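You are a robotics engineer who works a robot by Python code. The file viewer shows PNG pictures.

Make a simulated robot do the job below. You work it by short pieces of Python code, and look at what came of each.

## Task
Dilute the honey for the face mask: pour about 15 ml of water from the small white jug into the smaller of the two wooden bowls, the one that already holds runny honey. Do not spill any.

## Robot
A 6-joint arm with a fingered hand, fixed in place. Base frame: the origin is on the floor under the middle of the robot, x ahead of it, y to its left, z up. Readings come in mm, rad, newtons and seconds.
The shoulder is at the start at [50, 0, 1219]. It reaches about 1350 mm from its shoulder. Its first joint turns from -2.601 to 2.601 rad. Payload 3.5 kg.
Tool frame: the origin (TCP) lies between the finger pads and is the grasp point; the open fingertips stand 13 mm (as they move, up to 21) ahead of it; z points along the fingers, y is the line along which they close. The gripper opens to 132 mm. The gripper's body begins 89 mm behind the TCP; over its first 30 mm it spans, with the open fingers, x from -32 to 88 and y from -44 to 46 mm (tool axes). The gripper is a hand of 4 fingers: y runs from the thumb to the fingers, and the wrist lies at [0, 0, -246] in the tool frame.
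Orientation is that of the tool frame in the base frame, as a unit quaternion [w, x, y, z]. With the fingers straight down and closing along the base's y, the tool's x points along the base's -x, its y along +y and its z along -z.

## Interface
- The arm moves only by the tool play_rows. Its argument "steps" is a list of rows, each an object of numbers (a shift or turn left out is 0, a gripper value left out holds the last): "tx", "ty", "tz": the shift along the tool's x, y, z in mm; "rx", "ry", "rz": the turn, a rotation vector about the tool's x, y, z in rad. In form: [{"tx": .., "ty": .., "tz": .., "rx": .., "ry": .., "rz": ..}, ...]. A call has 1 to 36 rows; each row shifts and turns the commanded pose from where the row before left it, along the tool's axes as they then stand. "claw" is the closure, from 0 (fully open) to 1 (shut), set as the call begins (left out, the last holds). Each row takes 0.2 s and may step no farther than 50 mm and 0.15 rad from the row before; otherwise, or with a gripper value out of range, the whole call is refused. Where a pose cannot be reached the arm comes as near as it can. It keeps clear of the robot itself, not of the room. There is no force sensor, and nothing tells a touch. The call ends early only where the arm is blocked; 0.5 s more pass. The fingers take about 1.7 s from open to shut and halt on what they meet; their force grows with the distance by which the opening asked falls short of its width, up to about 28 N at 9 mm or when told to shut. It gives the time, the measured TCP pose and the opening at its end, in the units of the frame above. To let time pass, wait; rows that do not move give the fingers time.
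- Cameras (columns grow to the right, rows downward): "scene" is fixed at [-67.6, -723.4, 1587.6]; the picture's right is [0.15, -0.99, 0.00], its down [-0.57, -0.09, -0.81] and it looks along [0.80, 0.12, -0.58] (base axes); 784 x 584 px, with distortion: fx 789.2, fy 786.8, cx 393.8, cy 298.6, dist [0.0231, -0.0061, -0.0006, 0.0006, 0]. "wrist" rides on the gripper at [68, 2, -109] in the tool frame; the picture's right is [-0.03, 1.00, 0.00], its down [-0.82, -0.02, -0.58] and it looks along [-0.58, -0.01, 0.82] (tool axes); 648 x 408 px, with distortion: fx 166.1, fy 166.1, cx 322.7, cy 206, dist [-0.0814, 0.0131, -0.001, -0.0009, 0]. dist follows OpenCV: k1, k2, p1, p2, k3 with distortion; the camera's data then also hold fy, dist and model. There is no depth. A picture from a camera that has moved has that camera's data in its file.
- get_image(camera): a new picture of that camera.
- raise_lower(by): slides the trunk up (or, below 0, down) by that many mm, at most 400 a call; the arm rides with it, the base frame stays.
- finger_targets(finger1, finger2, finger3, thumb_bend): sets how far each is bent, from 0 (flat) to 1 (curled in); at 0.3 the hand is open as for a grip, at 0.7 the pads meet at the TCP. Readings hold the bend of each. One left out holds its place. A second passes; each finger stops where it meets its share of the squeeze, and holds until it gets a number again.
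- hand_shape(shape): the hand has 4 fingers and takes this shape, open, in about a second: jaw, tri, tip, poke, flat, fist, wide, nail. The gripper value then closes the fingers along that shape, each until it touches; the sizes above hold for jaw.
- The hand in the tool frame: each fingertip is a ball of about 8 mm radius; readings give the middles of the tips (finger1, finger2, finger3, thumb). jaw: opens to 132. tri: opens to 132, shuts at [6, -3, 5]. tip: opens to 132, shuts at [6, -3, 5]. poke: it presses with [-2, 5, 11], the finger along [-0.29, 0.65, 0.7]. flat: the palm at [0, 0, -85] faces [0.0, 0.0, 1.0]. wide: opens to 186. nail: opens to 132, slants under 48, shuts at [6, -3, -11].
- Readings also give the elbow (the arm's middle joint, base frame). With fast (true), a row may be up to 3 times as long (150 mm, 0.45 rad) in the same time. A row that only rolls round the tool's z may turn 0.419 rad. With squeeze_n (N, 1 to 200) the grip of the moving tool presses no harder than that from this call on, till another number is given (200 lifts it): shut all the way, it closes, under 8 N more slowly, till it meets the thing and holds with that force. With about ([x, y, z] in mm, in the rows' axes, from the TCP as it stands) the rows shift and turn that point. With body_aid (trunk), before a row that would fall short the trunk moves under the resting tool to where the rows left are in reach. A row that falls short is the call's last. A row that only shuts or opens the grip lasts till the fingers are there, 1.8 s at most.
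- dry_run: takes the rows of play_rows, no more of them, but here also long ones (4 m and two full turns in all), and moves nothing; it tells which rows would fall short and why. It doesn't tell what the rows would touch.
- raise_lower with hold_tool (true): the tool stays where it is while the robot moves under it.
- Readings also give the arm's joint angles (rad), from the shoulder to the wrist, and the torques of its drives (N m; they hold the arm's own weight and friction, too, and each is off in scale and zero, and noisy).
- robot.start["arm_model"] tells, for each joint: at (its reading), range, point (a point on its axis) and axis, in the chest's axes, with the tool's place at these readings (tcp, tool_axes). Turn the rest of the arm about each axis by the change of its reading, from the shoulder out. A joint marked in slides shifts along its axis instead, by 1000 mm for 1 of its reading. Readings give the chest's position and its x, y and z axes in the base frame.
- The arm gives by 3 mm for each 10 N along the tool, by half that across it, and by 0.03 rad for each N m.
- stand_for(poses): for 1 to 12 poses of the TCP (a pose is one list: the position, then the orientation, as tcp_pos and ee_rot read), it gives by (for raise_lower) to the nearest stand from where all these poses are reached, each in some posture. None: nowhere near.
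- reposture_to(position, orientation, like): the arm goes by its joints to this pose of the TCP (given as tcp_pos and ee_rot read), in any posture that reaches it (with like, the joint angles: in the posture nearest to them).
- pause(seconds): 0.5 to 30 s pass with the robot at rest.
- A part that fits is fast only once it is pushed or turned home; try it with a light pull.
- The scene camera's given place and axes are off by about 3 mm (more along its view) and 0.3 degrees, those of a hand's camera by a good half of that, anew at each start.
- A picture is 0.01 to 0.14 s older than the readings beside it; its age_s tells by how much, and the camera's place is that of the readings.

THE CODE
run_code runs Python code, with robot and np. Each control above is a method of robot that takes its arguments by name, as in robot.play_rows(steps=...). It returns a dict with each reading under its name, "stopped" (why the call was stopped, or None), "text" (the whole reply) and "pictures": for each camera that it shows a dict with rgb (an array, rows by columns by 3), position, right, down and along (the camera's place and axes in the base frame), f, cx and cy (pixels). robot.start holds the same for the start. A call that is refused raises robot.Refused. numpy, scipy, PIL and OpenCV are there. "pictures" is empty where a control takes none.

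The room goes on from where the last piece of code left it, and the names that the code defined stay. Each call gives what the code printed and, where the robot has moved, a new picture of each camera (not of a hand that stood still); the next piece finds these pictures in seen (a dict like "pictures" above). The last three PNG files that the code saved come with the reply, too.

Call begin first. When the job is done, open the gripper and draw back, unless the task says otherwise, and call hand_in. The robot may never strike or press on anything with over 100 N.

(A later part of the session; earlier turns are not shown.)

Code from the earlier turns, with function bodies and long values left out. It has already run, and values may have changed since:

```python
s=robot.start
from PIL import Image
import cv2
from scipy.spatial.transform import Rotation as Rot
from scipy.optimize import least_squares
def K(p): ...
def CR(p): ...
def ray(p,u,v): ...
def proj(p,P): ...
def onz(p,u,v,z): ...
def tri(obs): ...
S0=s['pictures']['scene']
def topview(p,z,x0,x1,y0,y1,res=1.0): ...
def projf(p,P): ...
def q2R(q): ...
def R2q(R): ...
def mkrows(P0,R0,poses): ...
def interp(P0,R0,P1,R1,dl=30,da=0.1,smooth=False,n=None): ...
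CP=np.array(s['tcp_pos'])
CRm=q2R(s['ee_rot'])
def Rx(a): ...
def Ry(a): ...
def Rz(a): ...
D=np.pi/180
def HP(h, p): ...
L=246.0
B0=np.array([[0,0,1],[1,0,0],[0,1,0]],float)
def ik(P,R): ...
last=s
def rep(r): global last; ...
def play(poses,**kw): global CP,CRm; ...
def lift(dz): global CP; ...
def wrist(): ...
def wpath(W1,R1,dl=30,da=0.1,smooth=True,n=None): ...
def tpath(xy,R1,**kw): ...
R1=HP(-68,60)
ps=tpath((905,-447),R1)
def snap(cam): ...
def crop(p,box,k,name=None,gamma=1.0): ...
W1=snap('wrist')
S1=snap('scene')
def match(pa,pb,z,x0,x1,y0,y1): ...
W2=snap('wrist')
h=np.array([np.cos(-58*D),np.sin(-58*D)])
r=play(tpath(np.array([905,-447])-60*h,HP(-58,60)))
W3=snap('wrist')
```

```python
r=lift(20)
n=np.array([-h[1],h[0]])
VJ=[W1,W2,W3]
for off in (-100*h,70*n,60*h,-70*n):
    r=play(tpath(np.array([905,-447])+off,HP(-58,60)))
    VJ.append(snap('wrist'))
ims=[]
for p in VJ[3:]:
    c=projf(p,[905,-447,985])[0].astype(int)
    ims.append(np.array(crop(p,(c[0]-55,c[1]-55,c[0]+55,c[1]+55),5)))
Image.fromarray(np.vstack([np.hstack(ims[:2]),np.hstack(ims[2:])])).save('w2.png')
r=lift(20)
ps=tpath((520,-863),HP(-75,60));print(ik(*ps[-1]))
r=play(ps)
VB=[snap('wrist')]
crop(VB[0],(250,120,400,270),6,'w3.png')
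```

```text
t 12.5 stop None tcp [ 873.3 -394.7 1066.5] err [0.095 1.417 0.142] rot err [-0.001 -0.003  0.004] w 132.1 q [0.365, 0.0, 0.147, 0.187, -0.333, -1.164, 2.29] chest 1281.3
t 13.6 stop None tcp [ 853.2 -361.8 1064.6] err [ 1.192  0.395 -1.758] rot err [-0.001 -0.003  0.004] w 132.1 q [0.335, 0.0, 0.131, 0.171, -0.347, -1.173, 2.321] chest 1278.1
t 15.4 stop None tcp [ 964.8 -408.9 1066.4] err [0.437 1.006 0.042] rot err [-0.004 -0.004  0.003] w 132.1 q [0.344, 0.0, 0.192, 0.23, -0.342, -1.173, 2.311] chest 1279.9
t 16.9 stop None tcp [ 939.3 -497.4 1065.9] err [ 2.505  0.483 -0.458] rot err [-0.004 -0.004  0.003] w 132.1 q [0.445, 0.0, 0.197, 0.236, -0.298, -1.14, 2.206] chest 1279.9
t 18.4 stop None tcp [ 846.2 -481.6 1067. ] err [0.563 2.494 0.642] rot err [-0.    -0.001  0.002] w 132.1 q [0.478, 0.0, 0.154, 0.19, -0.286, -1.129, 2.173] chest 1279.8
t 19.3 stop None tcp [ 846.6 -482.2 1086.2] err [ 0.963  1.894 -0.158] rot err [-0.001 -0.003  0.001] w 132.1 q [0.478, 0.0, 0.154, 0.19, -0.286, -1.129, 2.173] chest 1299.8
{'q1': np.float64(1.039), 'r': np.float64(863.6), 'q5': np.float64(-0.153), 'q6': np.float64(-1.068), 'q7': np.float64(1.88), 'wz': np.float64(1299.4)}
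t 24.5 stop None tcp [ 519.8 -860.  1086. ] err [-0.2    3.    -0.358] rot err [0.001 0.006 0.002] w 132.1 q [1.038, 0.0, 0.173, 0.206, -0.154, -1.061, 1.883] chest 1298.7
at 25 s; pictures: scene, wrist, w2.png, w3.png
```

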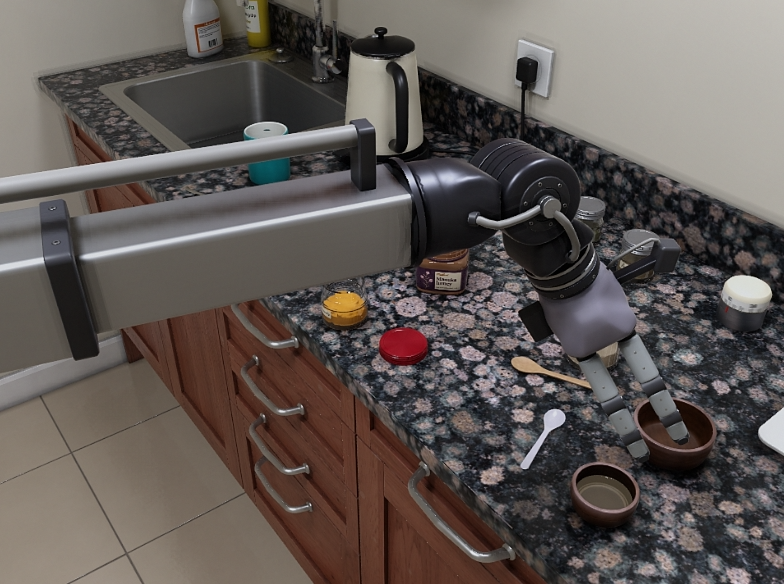

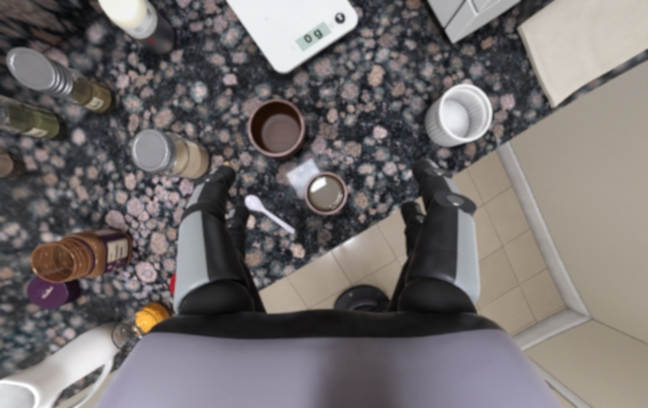

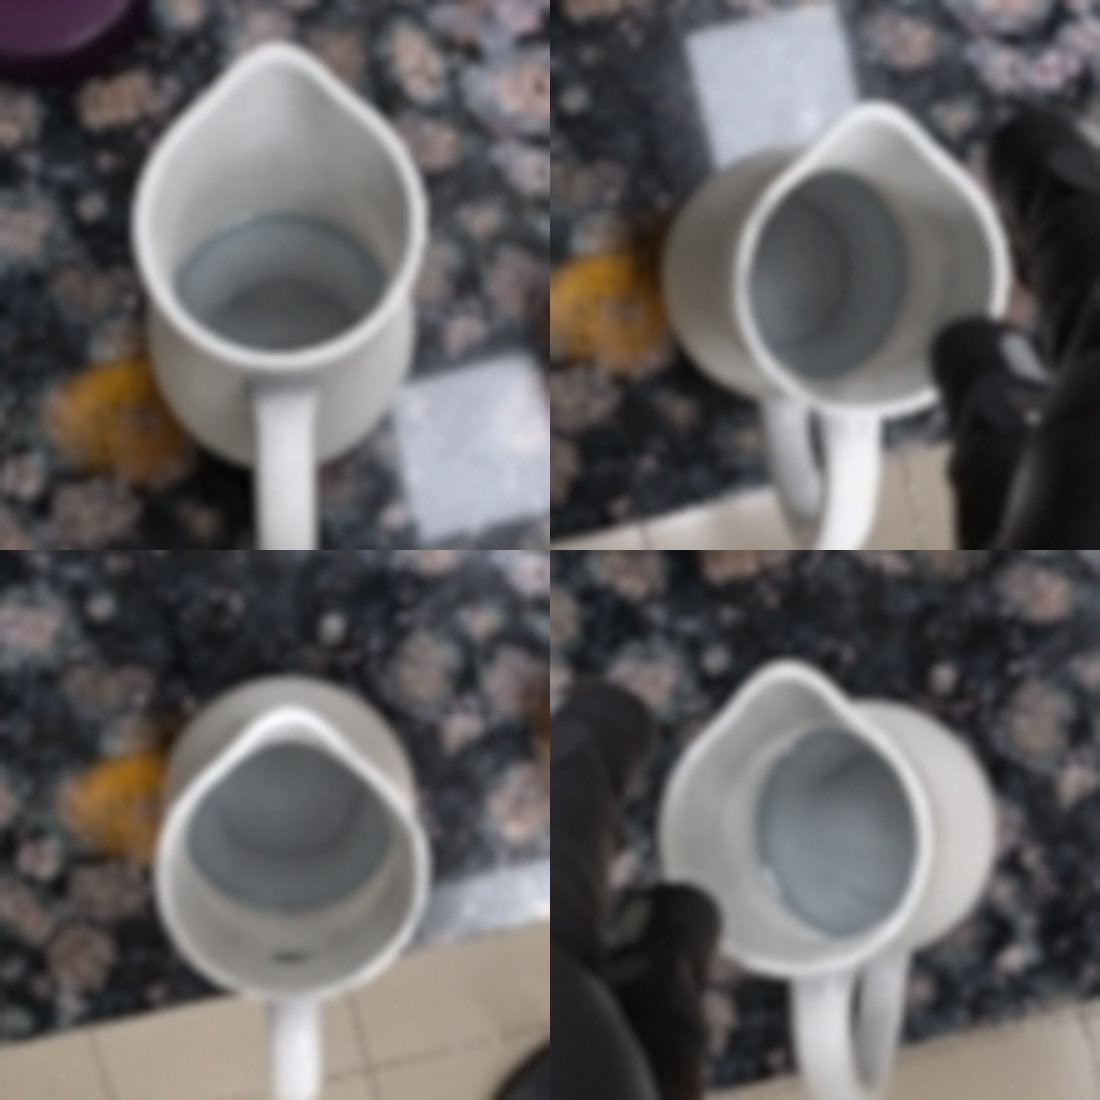

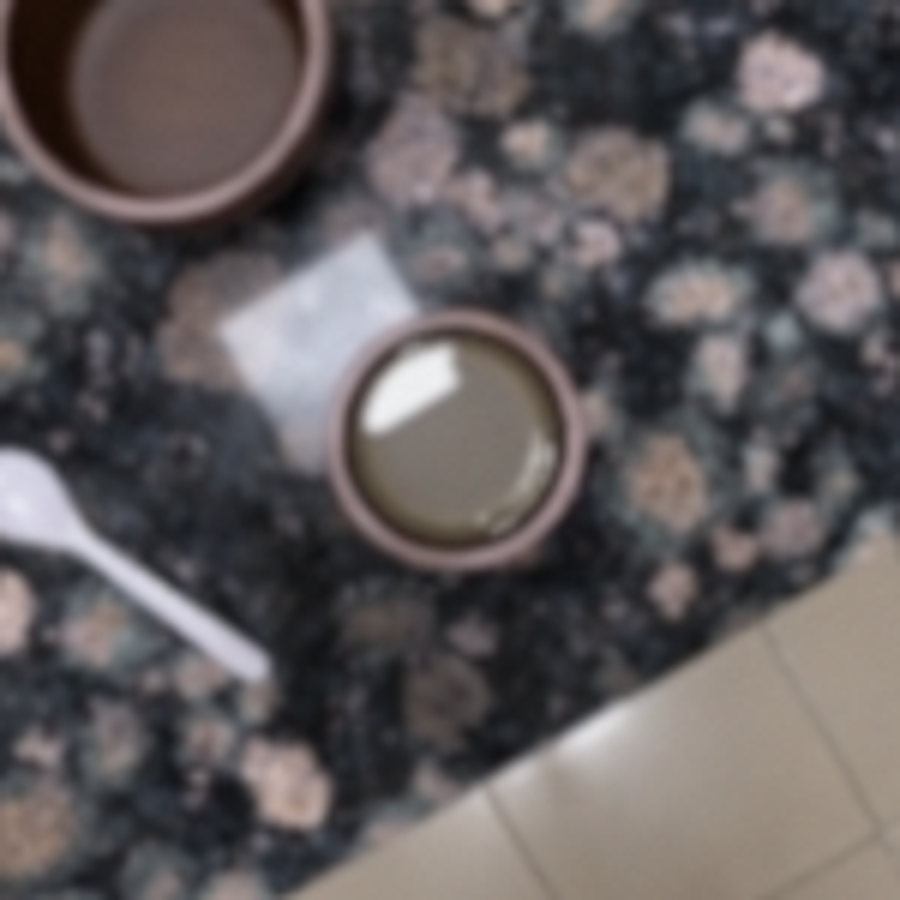

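```python
r=lift(-70)
hb=np.array([np.cos(-75*D),np.sin(-75*D)]);nb=np.array([-hb[1],hb[0]])
BOFF=[0*hb,-90*hb,-70*nb-30*hb,60*hb-10*nb,70*nb-30*hb]
for off in BOFF:
    r=play(tpath(np.array([520,-863])+off,HP(-75,60)))
    VB.append(snap('wrist'))
ims=[]
for p in VB:
    c=projf(p,[520,-863,935])[0].astype(int)
    ims.append(np.array(crop(p,(c[0]-42,c[1]-42,c[0]+42,c[1]+42),6,gamma=0.7)))
Image.fromarray(np.vstack([np.hstack(ims[:3]),np.hstack(ims[3:])])).save('w2.png')
r=lift(70)
r=play(tpath((700,-560),HP(-65,60)))
S2=snap('scene');crop(S2,(560,450,650,540),11,'b.png',gamma=0.7)
```

```text
t 25.9 stop None tcp [ 519.7 -861.2 1016.7] err [-0.3    1.8    0.342] rot err [0.001 0.006 0.002] w 132.1 q [1.037, 0.0, 0.173, 0.206, -0.155, -1.061, 1.883] chest 1228.6
t 26.1 stop None tcp [ 519.8 -861.2 1016.7] err [-0.2    1.8    0.342] rot err [0.001 0.006 0.002] w 132.1 q [1.037, 0.0, 0.173, 0.206, -0.155, -1.061, 1.883] chest 1228.7
t 27.7 stop None tcp [ 495.1 -772.3 1015.4] err [-1.606  3.767 -0.958] rot err [0.    0.006 0.003] w 132.1 q [1.005, 0.0, 0.129, 0.162, -0.173, -1.066, 1.92] chest 1228.6
t 29.3 stop None tcp [ 443.8 -850.1 1016. ] err [-0.821  2.04  -0.358] rot err [0.001 0.003 0.001] w 132.1 q [1.112, 0.0, 0.152, 0.183, -0.112, -1.054, 1.798] chest 1228.6
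t 30.9 stop None tcp [ 525.1 -922.  1016.2] err [-0.77   1.544 -0.158] rot err [ 0.001 -0.001 -0.002] w 132.1 q [1.066, 0.0, 0.204, 0.234, -0.138, -1.065, 1.85] chest 1229.2
t 32.8 stop None tcp [ 580.1 -814.1 1016.7] err [0.25  1.805 0.342] rot err [0.002 0.005 0.001] w 132.1 q [0.949, 0.0, 0.173, 0.202, -0.202, -1.08, 1.983] chest 1229.2
t 34.1 stop None tcp [ 579.9 -814.4 1085.2] err [ 0.05   1.505 -1.158] rot err [ 0.003  0.005 -0.001] w 132.1 q [0.949, 0.0, 0.173, 0.201, -0.202, -1.082, 1.981] chest 1299.0
t 37.4 stop None tcp [ 701.3 -558.2 1085.2] err [ 1.3    1.8   -1.158] rot err [0.    0.006 0.004] w 132.1 q [0.639, 0.0, 0.119, 0.147, -0.274, -1.112, 2.135] chest 1299.1
at 37 s; pictures: scene, wrist, w2.png, b.png
```

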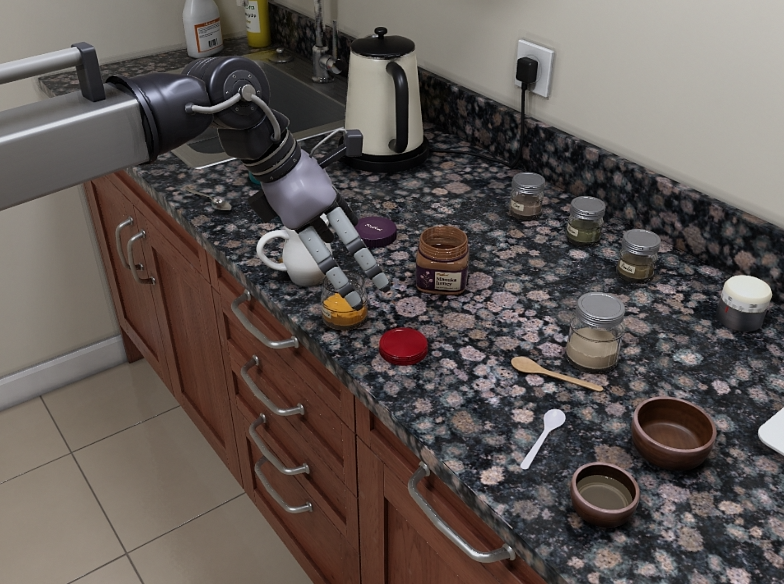

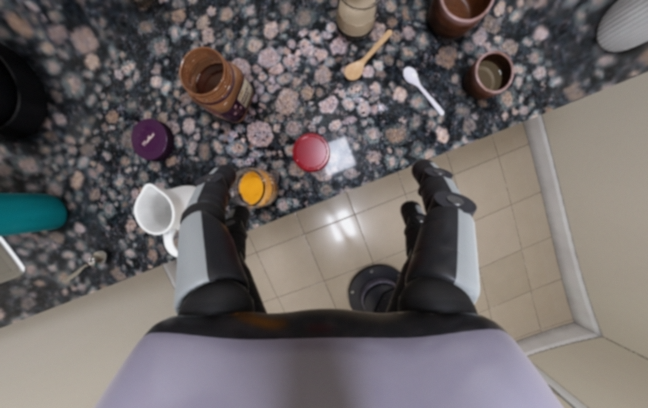

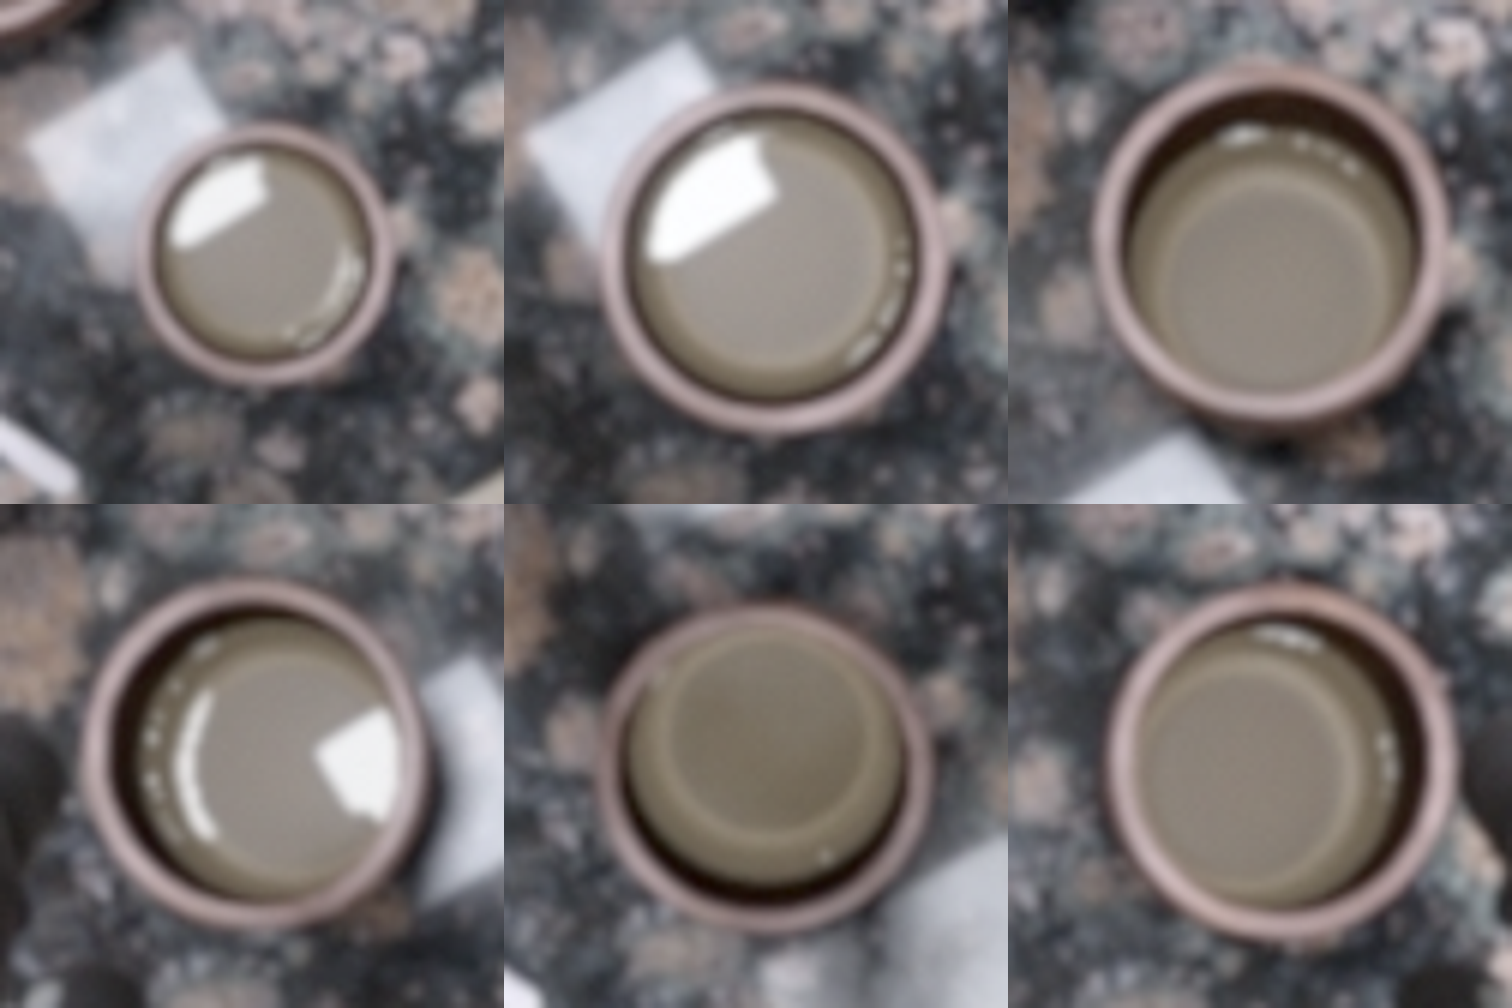

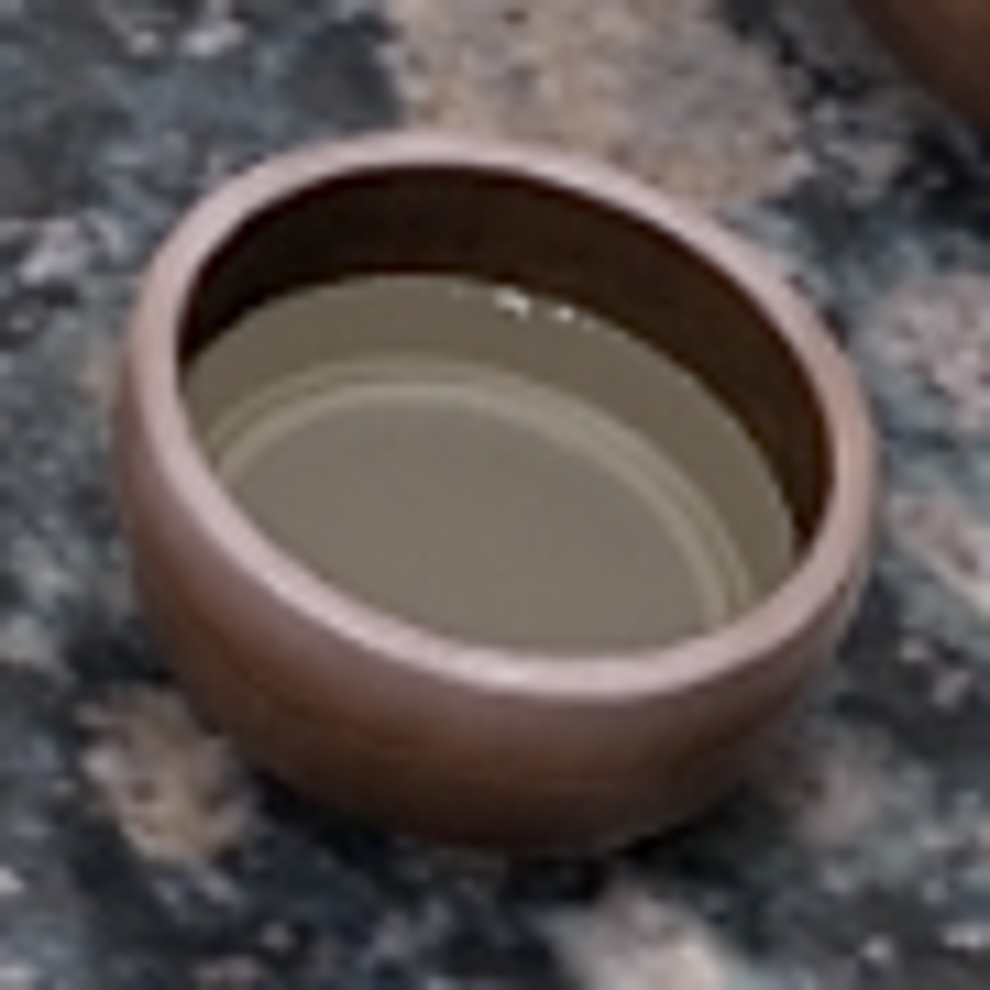

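```python
W4=seen['wrist']
WV=VJ+VB+[W4]
X0,X1,Y0,Y1=430,1300,-1150,-200
def g32(a): 
    g=cv2.cvtColor(a,cv2.COLOR_RGB2GRAY).astype(np.float32); return cv2.GaussianBlur(g,(0,0),1.2)
TS=g32(topview(S2,912,X0,X1,Y0,Y1));TS0=g32(topview(S0,912,X0,X1,Y0,Y1))
obs=[]
def subp(r,i):
    y,x=i
    if not(0<y<r.shape[0]-1 and 0<x<r.shape[1]-1): return None
    return np.array([y+0.5*(r[y-1,x]-r[y+1,x])/(r[y-1,x]-2*r[y,x]+r[y+1,x]),x+0.5*(r[y,x-1]-r[y,x+1])/(r[y,x-1]-2*r[y,x]+r[y,x+1])])
for k,p in enumerate(WV):
    TW=g32(topview(p,912,X0,X1,Y0,Y1));cnt=0
    for i in range(40,X1-X0-40,30):
        for j in range(40,Y1-Y0-40,30):
            P=np.array([X1-i,Y1-j,912.])
            if P[0]-P[1]<1260: continue
            q=CR(p)@(P-p['position'])
            if q[2]<0 or np.hypot(q[0],q[1])/q[2]>1.3: continue
            uv=projf(p,P)[0];us=projf(S0,P)[0]
            if not(15<uv[0]<633 and 15<uv[1]<290 and 25<us[0]<760 and 20<us[1]<560): continue
            a=TS0[i-20:i+21,j-20:j+21];b=TW[i-30:i+31,j-30:j+31]
            r=cv2.matchTemplate(b,a,cv2.TM_CCOEFF_NORMED);m=np.unravel_index(r.argmax(),r.shape)
            if r.max()<0.92: continue
            d=subp(r,m)
            if d is None: continue
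            d=d-10
            obs.append((k,*us,*projf(p,P-[d[0],d[1],0])[0]));cnt+=1
    print(k,cnt,end='; ')
obs=np.array(obs)
def adj(p,v):
    # v: shift in camera axes(3), rotation in camera axes(3)
    q=dict(p);C=CR(p);U,_,Vt=np.linalg.svd(C);C=U@Vt
    q['position']=p['position']+C.T@v[:3];C2=Rot.from_rotvec(v[3:6]).as_matrix().T@C
    q['right'],q['down'],q['along']=C2;return q
def nrm(p,uv): 
    x=cv2.undistortPointsIter(np.array(uv,float).reshape(-1,1,2),K(p),np.array(p['dist'],float),None,None,(3,200,1e-10))[:,0]
    return np.c_[x,np.ones(len(x))]
ns=nrm(S0,obs[:,1:3]);nw=nrm(W1,obs[:,3:5]);ki=obs[:,0].astype(int)
def hit(p,n,z):
    d=n@CR(p);return p['position']+d*((z-p['position'][2])/d[:,2:3])
def res(v):
    Sa=adj(S0,v[:6]);z=v[12];A=hit(Sa,ns,z);out=[]
    for k,p in enumerate(WV):
        m=ki==k
        pa=adj(adj(p,v[6:12]),v[13+6*k:19+6*k]);out.append((hit(pa,nw[m],z)-A[m])[:,:2].ravel()/0.6)
    e=np.concatenate(out);e=np.sign(e)*np.sqrt(2*(np.sqrt(1+e*e)-1))
    return np.r_[e,v[:3]/[3,3,5],v[3:6]/0.005,v[6:9]/2,v[9:12]/0.003,(v[13:].reshape(-1,6)/[.5,.5,.5,.002,.002,.002]).ravel()]
v0=np.zeros(13+6*len(WV));v0[12]=912
sol=least_squares(res,v0,x_scale=np.r_[[1,1,1,.003,.003,.003]*2,1,[1,1,1,.003,.003,.003]*len(WV)])
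cal=sol.x;print();print(cal[:6],cal[6:12],cal[12]);print(cal[13:].reshape(-1,6));print(np.std(sol.fun[:2*len(obs)])*0.6)
ZC=cal[12]
def cs(p): return adj(p,cal[:6])
def cw(p): return adj(p,cal[6:12])
WA=[adj(cw(p),cal[13+6*k:19+6*k]) for k,p in enumerate(WV)]
```

```text
0 109; 1 70; 2 47; 3 44; 4 76; 5 111; 6 90; 7 81; 8 52; 9 56; 10 43; 11 40; 12 63; 13 98; 
[ 0.176  1.203 -5.669  0.001 -0.001 -0.004] [-1.005  1.024  0.103 -0.002  0.     0.003] 912.7603705168984
[[ 0.22  -0.691  0.628 -0.     0.     0.001]
 [ 0.238 -0.924  0.602  0.001 -0.    -0.   ]
 [ 0.481  0.243  0.827 -0.002  0.001 -0.   ]
 [ 0.232  1.086 -0.918 -0.001  0.001 -0.001]
 [ 0.301  0.755  0.112 -0.    -0.     0.001]
 [-1.302 -0.948 -0.006  0.001  0.    -0.001]
 [ 0.159  0.159 -0.69   0.001 -0.001  0.001]
 [ 0.331  0.316 -0.462 -0.001  0.     0.001]
 [-0.493 -0.192  0.026 -0.001 -0.001  0.001]
 [ 0.154  0.007 -0.234  0.001 -0.    -0.   ]
 [-0.338  0.493  0.143 -0.001 -0.002 -0.   ]
 [ 0.089  0.22   0.545 -0.001  0.001 -0.   ]
 [-0.165 -0.301 -0.693  0.002 -0.001  0.002]
 [ 0.033 -0.16   0.125  0.     0.001 -0.002]]
0.3467247709194469
at 37 s; pictures: none, as the robot has not moved
```

```python
from scipy.ndimage import map_coordinates, gaussian_filter1d
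def lum(p,w=(0.33,0.33,0.33)): return p['rgb'].astype(float)@np.array(w)
def edges(p,c,angs,sign,span=3.0,w=(0.33,0.33,0.33),thr=2.0,ridge=False):
    g=lum(p,w);out=[];ds=np.arange(-span-1,span+1.01,0.1)
    for a in angs:
        P=np.stack([c[0]+(c[3]+ds)*np.cos(a),c[1]+(c[3]+ds)*np.sin(a),np.full(len(ds),c[2])],1)
        uv=projf(p,P);pr=map_coordinates(g,[uv[:,1],uv[:,0]],order=3,prefilter=True) if False else cv2.remap(g.astype(np.float32),uv[:,0:1].astype(np.float32),uv[:,1:2].astype(np.float32),cv2.INTER_CUBIC)[:,0].astype(float)
        d=sign*gaussian_filter1d(pr,4,order=0 if ridge else 1)*(1 if ridge else 10)
        i=10+np.argmax(d[10:-10])
        if i<=10 or i>=len(ds)-11 or d[i]<thr: continue
        out.append(uv[i])
    return np.array(out)
def fitc(views,pts,c0,fix=None):
    fix=fix or {}
    ns_=[nrm(p,u) for p,u in zip(views,pts)]
    def full(v):
        v=v.copy()
        for k,x in fix.items(): v[k]=x
        return v
    def f(v):
        c=full(v);return np.concatenate([np.linalg.norm(hit(p,n_,c[2])[:,:2]-c[:2],axis=1)-c[3] for p,n_ in zip(views,ns_)])
    so=least_squares(f,np.array(c0,float),loss='soft_l1',f_scale=0.2)
    return full(so.x),np.median(np.abs(so.fun))
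SA=cs(S2);BV=WA[7:13]
allang=np.arange(0,360,5)*D
c=np.array([522,-863,945,30.])
for it in range(3):
    pts=[edges(p,c,allang,+1,span=3.5 if it==0 else 2,w=(1,0,0),thr=6) for p in BV+[SA]]
    c,e=fitc(BV+[SA],pts,c);print('rim inner',c,e,[len(x) for x in pts])
BR=c.copy()
def far(p,c,half):
    d=c[:2]-p['position'][:2];a=np.arctan2(d[1],d[0]);return a+np.arange(-half,half+1,3)*D
c=np.array([BR[0],BR[1],931,29.5]);vs=BV[2:]+[SA]
for it in range(3):
    pts=[edges(p,c,far(p,c,60),-1,span=3 if it==0 else 2,w=(0,1,0),thr=4) for p in vs]
    c,e=fitc(vs,pts,c);print('honey',c,e,[len(x) for x in pts])
BH=c.copy()
print(fitc([SA],pts[-1:],c,fix={0:BR[0],1:BR[1]}))
def draw(p,curves,box,k,gamma=0.7,pts=None):
    im=np.array(crop(p,box,k,gamma=gamma)).copy()
    cols=[(0,255,0),(255,0,0),(0,160,255),(255,255,0),(255,0,255)]
    for i,C in enumerate(curves):
        uv=(projf(p,C)+0.5-box[:2])*k
        for u in uv: cv2.circle(im,(int(u[0]),int(u[1])),1,cols[i%5],-1)
    return im
def circ(c,n=90):
    a=np.linspace(0,2*np.pi,n,endpoint=False);return np.stack([c[0]+c[3]*np.cos(a),c[1]+c[3]*np.sin(a),np.full(n,c[2])],1)
Image.fromarray(draw(SA,[circ(BR),circ(BH)],(560,450,650,540),11)).save('b.png')
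```

```text
rim inner [ 519.565 -861.322  943.904   30.66 ] 0.24036969647963247 [66, 70, 57, 54, 62, 71, 58]
rim inner [ 519.486 -861.262  943.966   30.684] 0.2581559747629498 [72, 72, 72, 65, 67, 72, 72]
rim inner [ 519.493 -861.257  943.982   30.687] 0.2504817264914916 [72, 72, 72, 65, 67, 72, 72]
honey [ 519.402 -861.357  928.204   30.833] 0.22979885393057842 [41, 41, 41, 41, 41]
honey [ 519.42  -861.363  927.951   30.992] 0.27410941228556496 [41, 41, 41, 41, 41]
honey [ 519.448 -861.348  927.926   30.998] 0.2761752569430165 [41, 41, 41, 41, 41]
(array([ 519.493, -861.257,  928.698,   30.351]), np.float64(0.10981799656584457))
at 37 s; pictures: b.png
```

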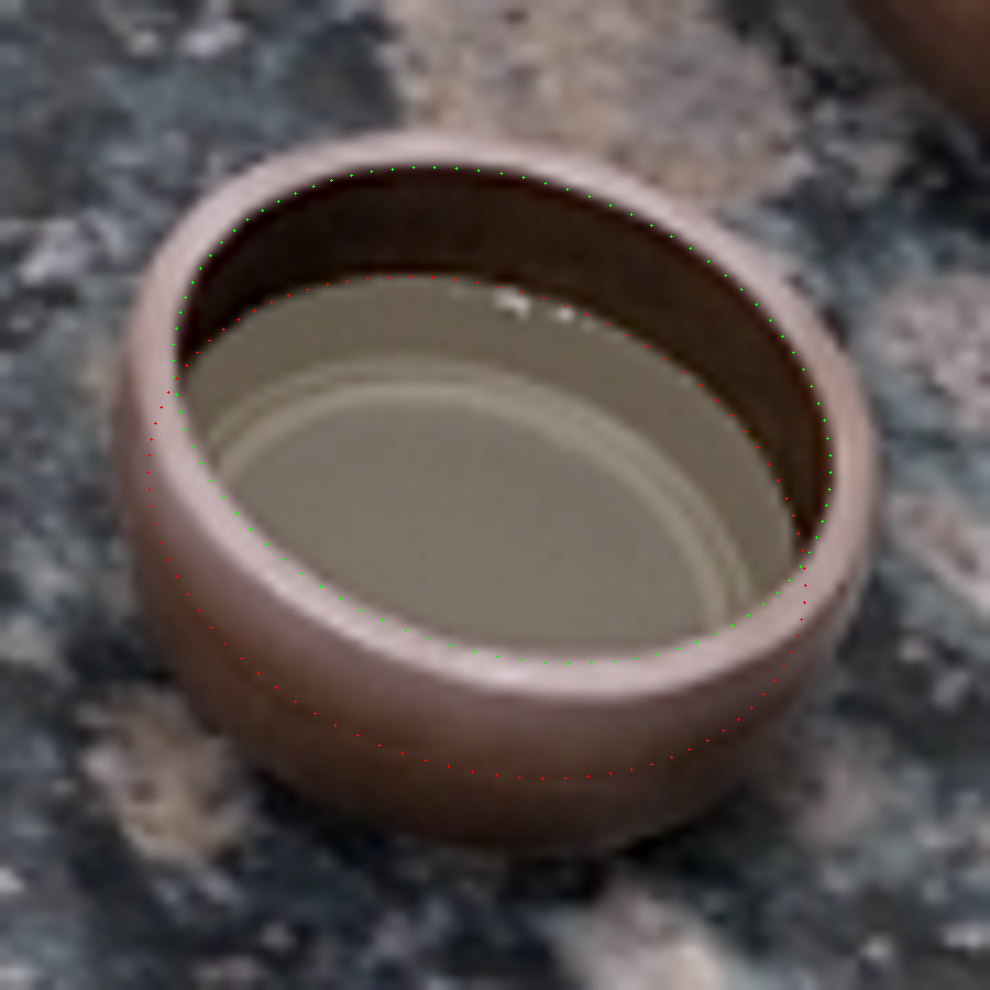

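```python
JV=WA[0:7];SA0=cs(S1)
def un(box0,k,x,y): return (box0[0]+x/k-0.5,box0[1]+y/k-0.5)
# spout tip (ridge middle)
o=[(SA0,*un((230,180),6,598,216)),(JV[0],*un((220,100),5,505,321)),(JV[1],*un((250,120),6,453,228)),(JV[2],*un((250,70),6,443,147))]
tipP,e=tri(o);print('tip',tipP,e)
c=np.array([905,-447,1003,29.])
angs=(-58+np.arange(70,291,5))*D
for it in range(3):
    pts=[edges(p,c,angs,+1,span=5 if it==0 else 2,thr=150,ridge=True) for p in JV]
    c,e=fitc(JV,pts,c);print('rim',c,e,[len(x) for x in pts])
JR=c.copy()
print('heading',np.degrees(np.arctan2(*(tipP-JR[:3])[[1,0]])),np.linalg.norm((tipP-JR[:3])[:2]))
c=np.array([JR[0],JR[1],952,31.])
for it in range(3):
    pts=[edges(p,c,allang if i<2 else far(p,c,60),+1,span=5 if it==0 else 2,w=(1,0,0),thr=2) for i,p in enumerate(JV)]
    c,e=fitc(JV,pts,c);print('water',c,e,[len(x) for x in pts])
JW=c.copy()
ims=[]
for p in JV[1:]:
    cc=projf(p,[905,-447,985])[0].astype(int)
    ims.append(draw(p,[circ(JR,60),circ(JW,60),tipP[None]],(cc[0]-50,cc[1]-50,cc[0]+50,cc[1]+50),5,gamma=1.2))
Image.fromarray(np.vstack([np.hstack(ims[:3]),np.hstack(ims[3:])])).save('w2.png')
# view of the scene picture in the vertical plane through the spout and handle
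hd=np.arctan2(*(tipP-JR[:3])[[1,0]]);h=np.array([np.cos(hd),np.sin(hd)]);n=np.array([-h[1],h[0]])
us=np.arange(-90,60,1/6);zs=np.arange(1030,890,-1/6);U,Z=np.meshgrid(us,zs)
uv=projf(SA0,np.stack([JR[0]+U.ravel()*h[0],JR[1]+U.ravel()*h[1],Z.ravel()],1)).astype(np.float32)
im=cv2.remap(SA0['rgb'],uv[:,0].reshape(U.shape),uv[:,1].reshape(U.shape),cv2.INTER_CUBIC)
for u in range(-80,60,10): cv2.line(im,((u+90)*6,0),((u+90)*6,840),(0,200,0),1);cv2.putText(im,str(u),((u+90)*6+2,12),0,0.45,(255,255,0),1)
for z in range(0,120,10): y=int((1030-ZC-z)*6);cv2.line(im,(0,y),(900,y),(0,200,0),1);cv2.putText(im,str(z),(2,y-2),0,0.45,(255,255,0),1)
Image.fromarray(im).save('b.png')
```

```text
tip [ 923.552 -477.097 1012.833] [array([-0.338,  0.169]), array([-0.518, -0.187]), array([0.258, 0.102]), array([ 0.379, -0.406])]
rim [ 903.672 -445.093 1012.3     29.52 ] 0.15422610843475937 [43, 39, 45, 45, 22, 22, 29]
rim [ 903.603 -445.024 1012.609   29.488] 0.17755904342078566 [45, 45, 45, 45, 37, 42, 36]
rim [ 903.598 -445.023 1012.639   29.486] 0.19591993764806048 [45, 45, 45, 45, 36, 43, 36]
heading -58.11194773781518 37.7739915882778
water [ 903.496 -444.644  962.902   30.326] 0.5995690251074528 [59, 62, 41, 40, 41, 41, 41]
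water [ 903.676 -444.397  964.141   29.8  ] 0.5003628300828886 [67, 72, 40, 41, 40, 41, 37]
water [ 903.709 -444.334  964.237   29.771] 0.4712973360192674 [72, 72, 40, 41, 39, 41, 35]
at 37 s; pictures: w2.png, b.png
```

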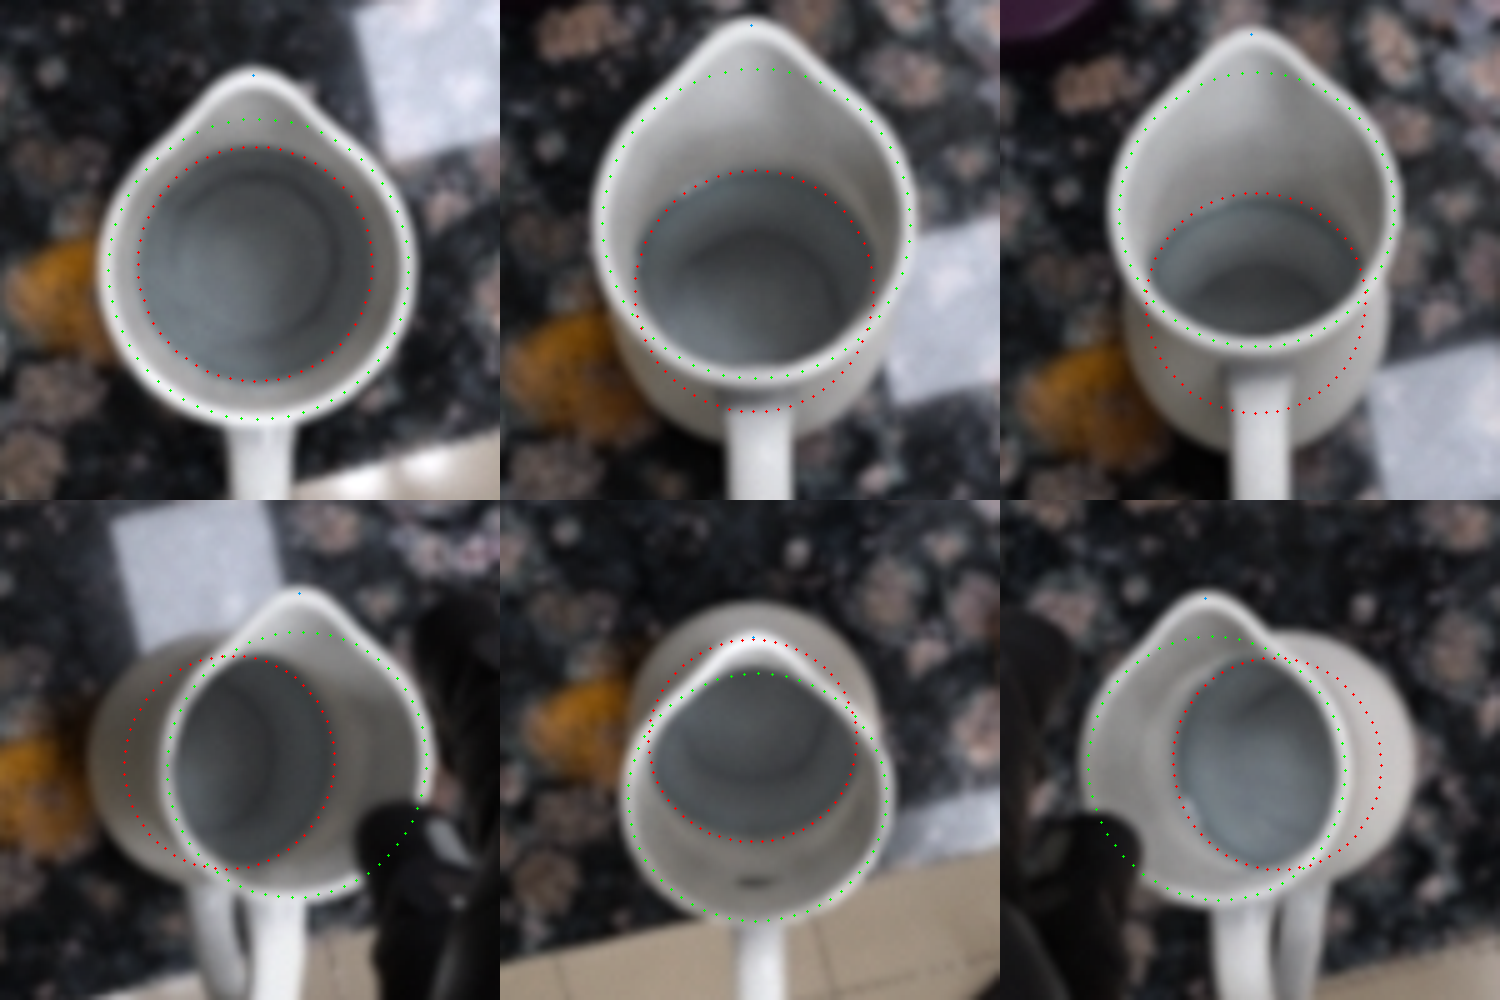

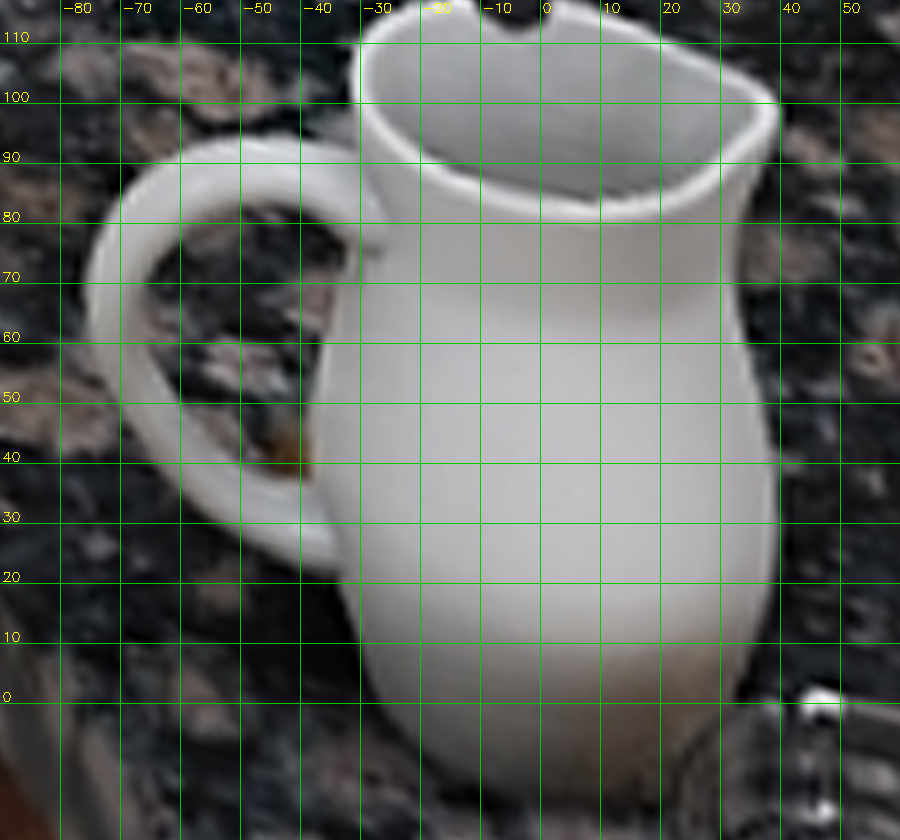

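```python
c=np.array([JR[0],JR[1],957,33.]);vs=JV[2:]
for it in range(3):
    pts=[edges(p,c,far(p,c,42),+1,span=4 if it==0 else 2,w=(1,0,0),thr=2) for i,p in enumerate(vs)]
    c,e=fitc(vs,pts,c,fix={0:JR[0],1:JR[1]});print('water',c,e,[len(x) for x in pts])
JW=c.copy()
G=30;HJ=np.degrees(hd);RG=HP(HJ,G)
JB=np.array([JR[0],JR[1],ZC+40])
PG=JB-7*RG[:,2];print('grasp',PG,ik(PG,RG))
PP=PG-np.r_[h,0]*130
ps=tpath(PP,RG);print(ps[-1][0],max(ik(*x)['q7'] for x in ps))
r=play(ps)
for cl in (0.47,0.25):
    r=play([(CP,CRm)]*4,claw=cl);print(r['fingertips'],r['bend'])
    crop(snap('wrist'),(100,0,550,350),2,'f%d.png'%(cl*100))
```

```text
water [ 903.598 -445.023  951.775   34.658] 0.3517885215762391 [29, 29, 29, 29, 29]
water [ 903.598 -445.023  951.374   34.846] 0.38610951721758013 [29, 29, 29, 29, 28]
water [ 903.598 -445.023  951.427   34.812] 0.3875590740375614 [29, 29, 29, 29, 27]
grasp [ 900.395 -439.876  956.26 ] {'q1': np.float64(0.338), 'r': np.float64(782.0), 'q5': np.float64(-0.826), 'q6': np.float64(-0.83), 'q7': np.float64(2.585), 'wz': np.float64(1079.3)}
[ 831.721 -329.496 1176.4  ] 2.686
t 41.3 stop None tcp [ 832.8 -327.4 1176. ] err [ 1.079  2.096 -0.4  ] rot err [-0.     0.002  0.002] w 132.1 q [0.213, 0.0, 0.091, 0.115, -0.895, -0.927, 2.693] chest 1299.4
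t 43.6 stop None tcp [ 832.6 -327.7 1176.1] err [ 0.879  1.796 -0.3  ] rot err [-0.004 -0.     0.001] w 70.1 q [0.215, 0.0, 0.091, 0.115, -0.895, -0.927, 2.693] chest 1299.5
[[17.7, 42.1, 5.3], [-18.3, 41.3, 4.9], [-18.3, -42.1, 5.1], [18.4, -43.5, 5.8]] [0.49, 0.49, 0.49, 0.49]
t 45.2 stop None tcp [ 832.6 -327.7 1176.1] err [ 0.879  1.796 -0.3  ] rot err [-0.004 -0.     0.001] w 97.9 q [0.215, 0.0, 0.091, 0.115, -0.895, -0.927, 2.693] chest 1299.5
[[18.4, 57.0, 6.3], [-17.1, 57.7, 6.1], [-17.5, -56.9, 5.9], [17.9, -58.5, 6.9]] [0.4, 0.4, 0.4, 0.41]
at 45 s; pictures: scene, wrist, f47.png, f25.png
```

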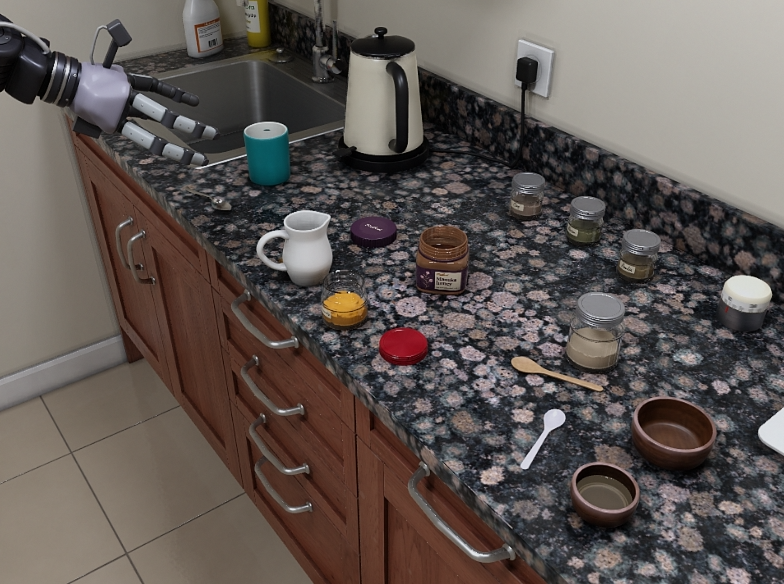

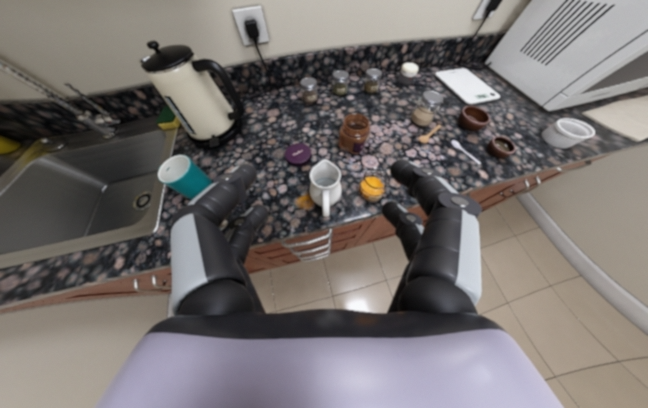

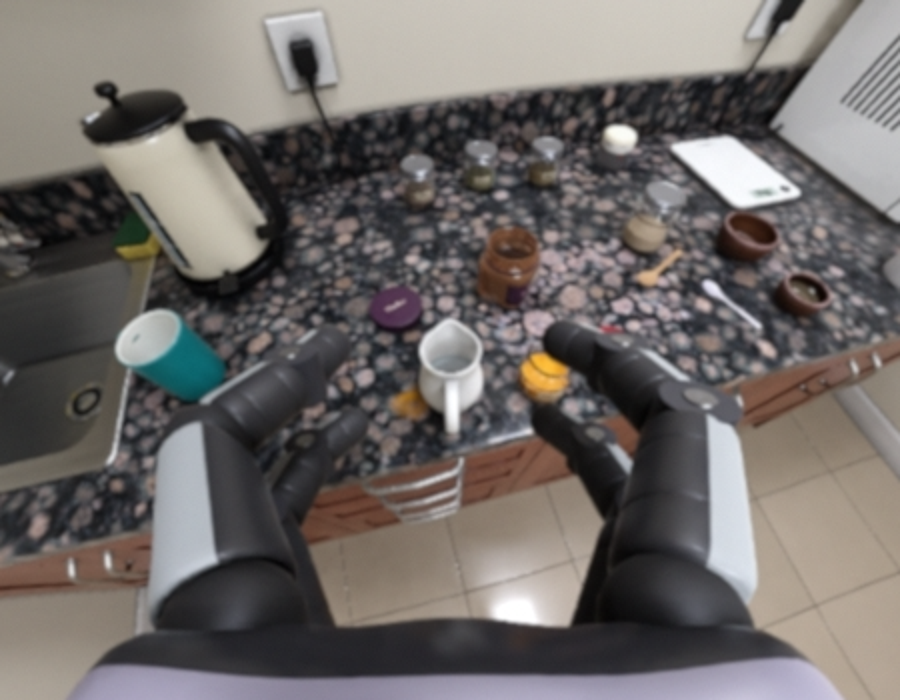

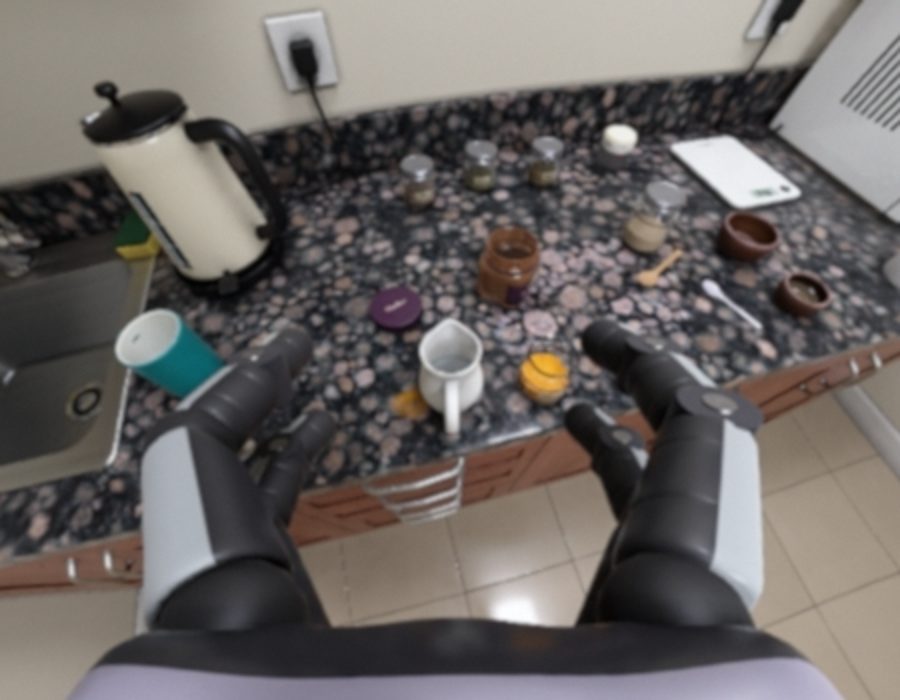

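```python
JB=np.array([JR[0],JR[1],ZC+38]);PG=JB-3*RG[:,2]
r=lift(-150);WS=[snap('wrist')]
r=lift(PG[2]-CP[2]);WS.append(snap('wrist'))
r=play(tpath(PG-np.r_[h,0]*65,RG,dl=15));WS.append(snap('wrist'))
ims=[]
for p in WS:
    p=cw(p)
    cc=projf(p,[903,-445,965])[0].astype(int)
    ims.append(draw(p,[circ(JR,60),circ(JW,60),tipP[None],circ([JR[0],JR[1],ZC+35,37.8],60)],(cc[0]-60,cc[1]-65,cc[0]+60,cc[1]+85),4,gamma=1))
Image.fromarray(np.hstack(ims)).save('w2.png')
crop(snap('scene'),(130,130,400,350),4,'b.png')
```

```text
t 47.4 stop None tcp [ 832.  -327.1 1026.8] err [0.279 2.396 0.4  ] rot err [-0.003 -0.004  0.001] w 97.9 q [0.215, 0.0, 0.091, 0.115, -0.892, -0.927, 2.69] chest 1150.1
t 48.6 stop None tcp [ 831.1 -328.7  951.6] err [-0.621  0.796 -0.66 ] rot err [-0.006 -0.002  0.002] w 97.9 q [0.215, 0.0, 0.091, 0.115, -0.894, -0.927, 2.691] chest 1073.8
t 50.5 stop None tcp [ 868.1 -386.7  951.6] err [ 0.212  0.927 -0.66 ] rot err [-0.004  0.001  0.002] w 97.9 q [0.281, 0.0, 0.115, 0.14, -0.86, -0.874, 2.637] chest 1073.8
at 51 s; pictures: scene, wrist, w2.png, b.png
```

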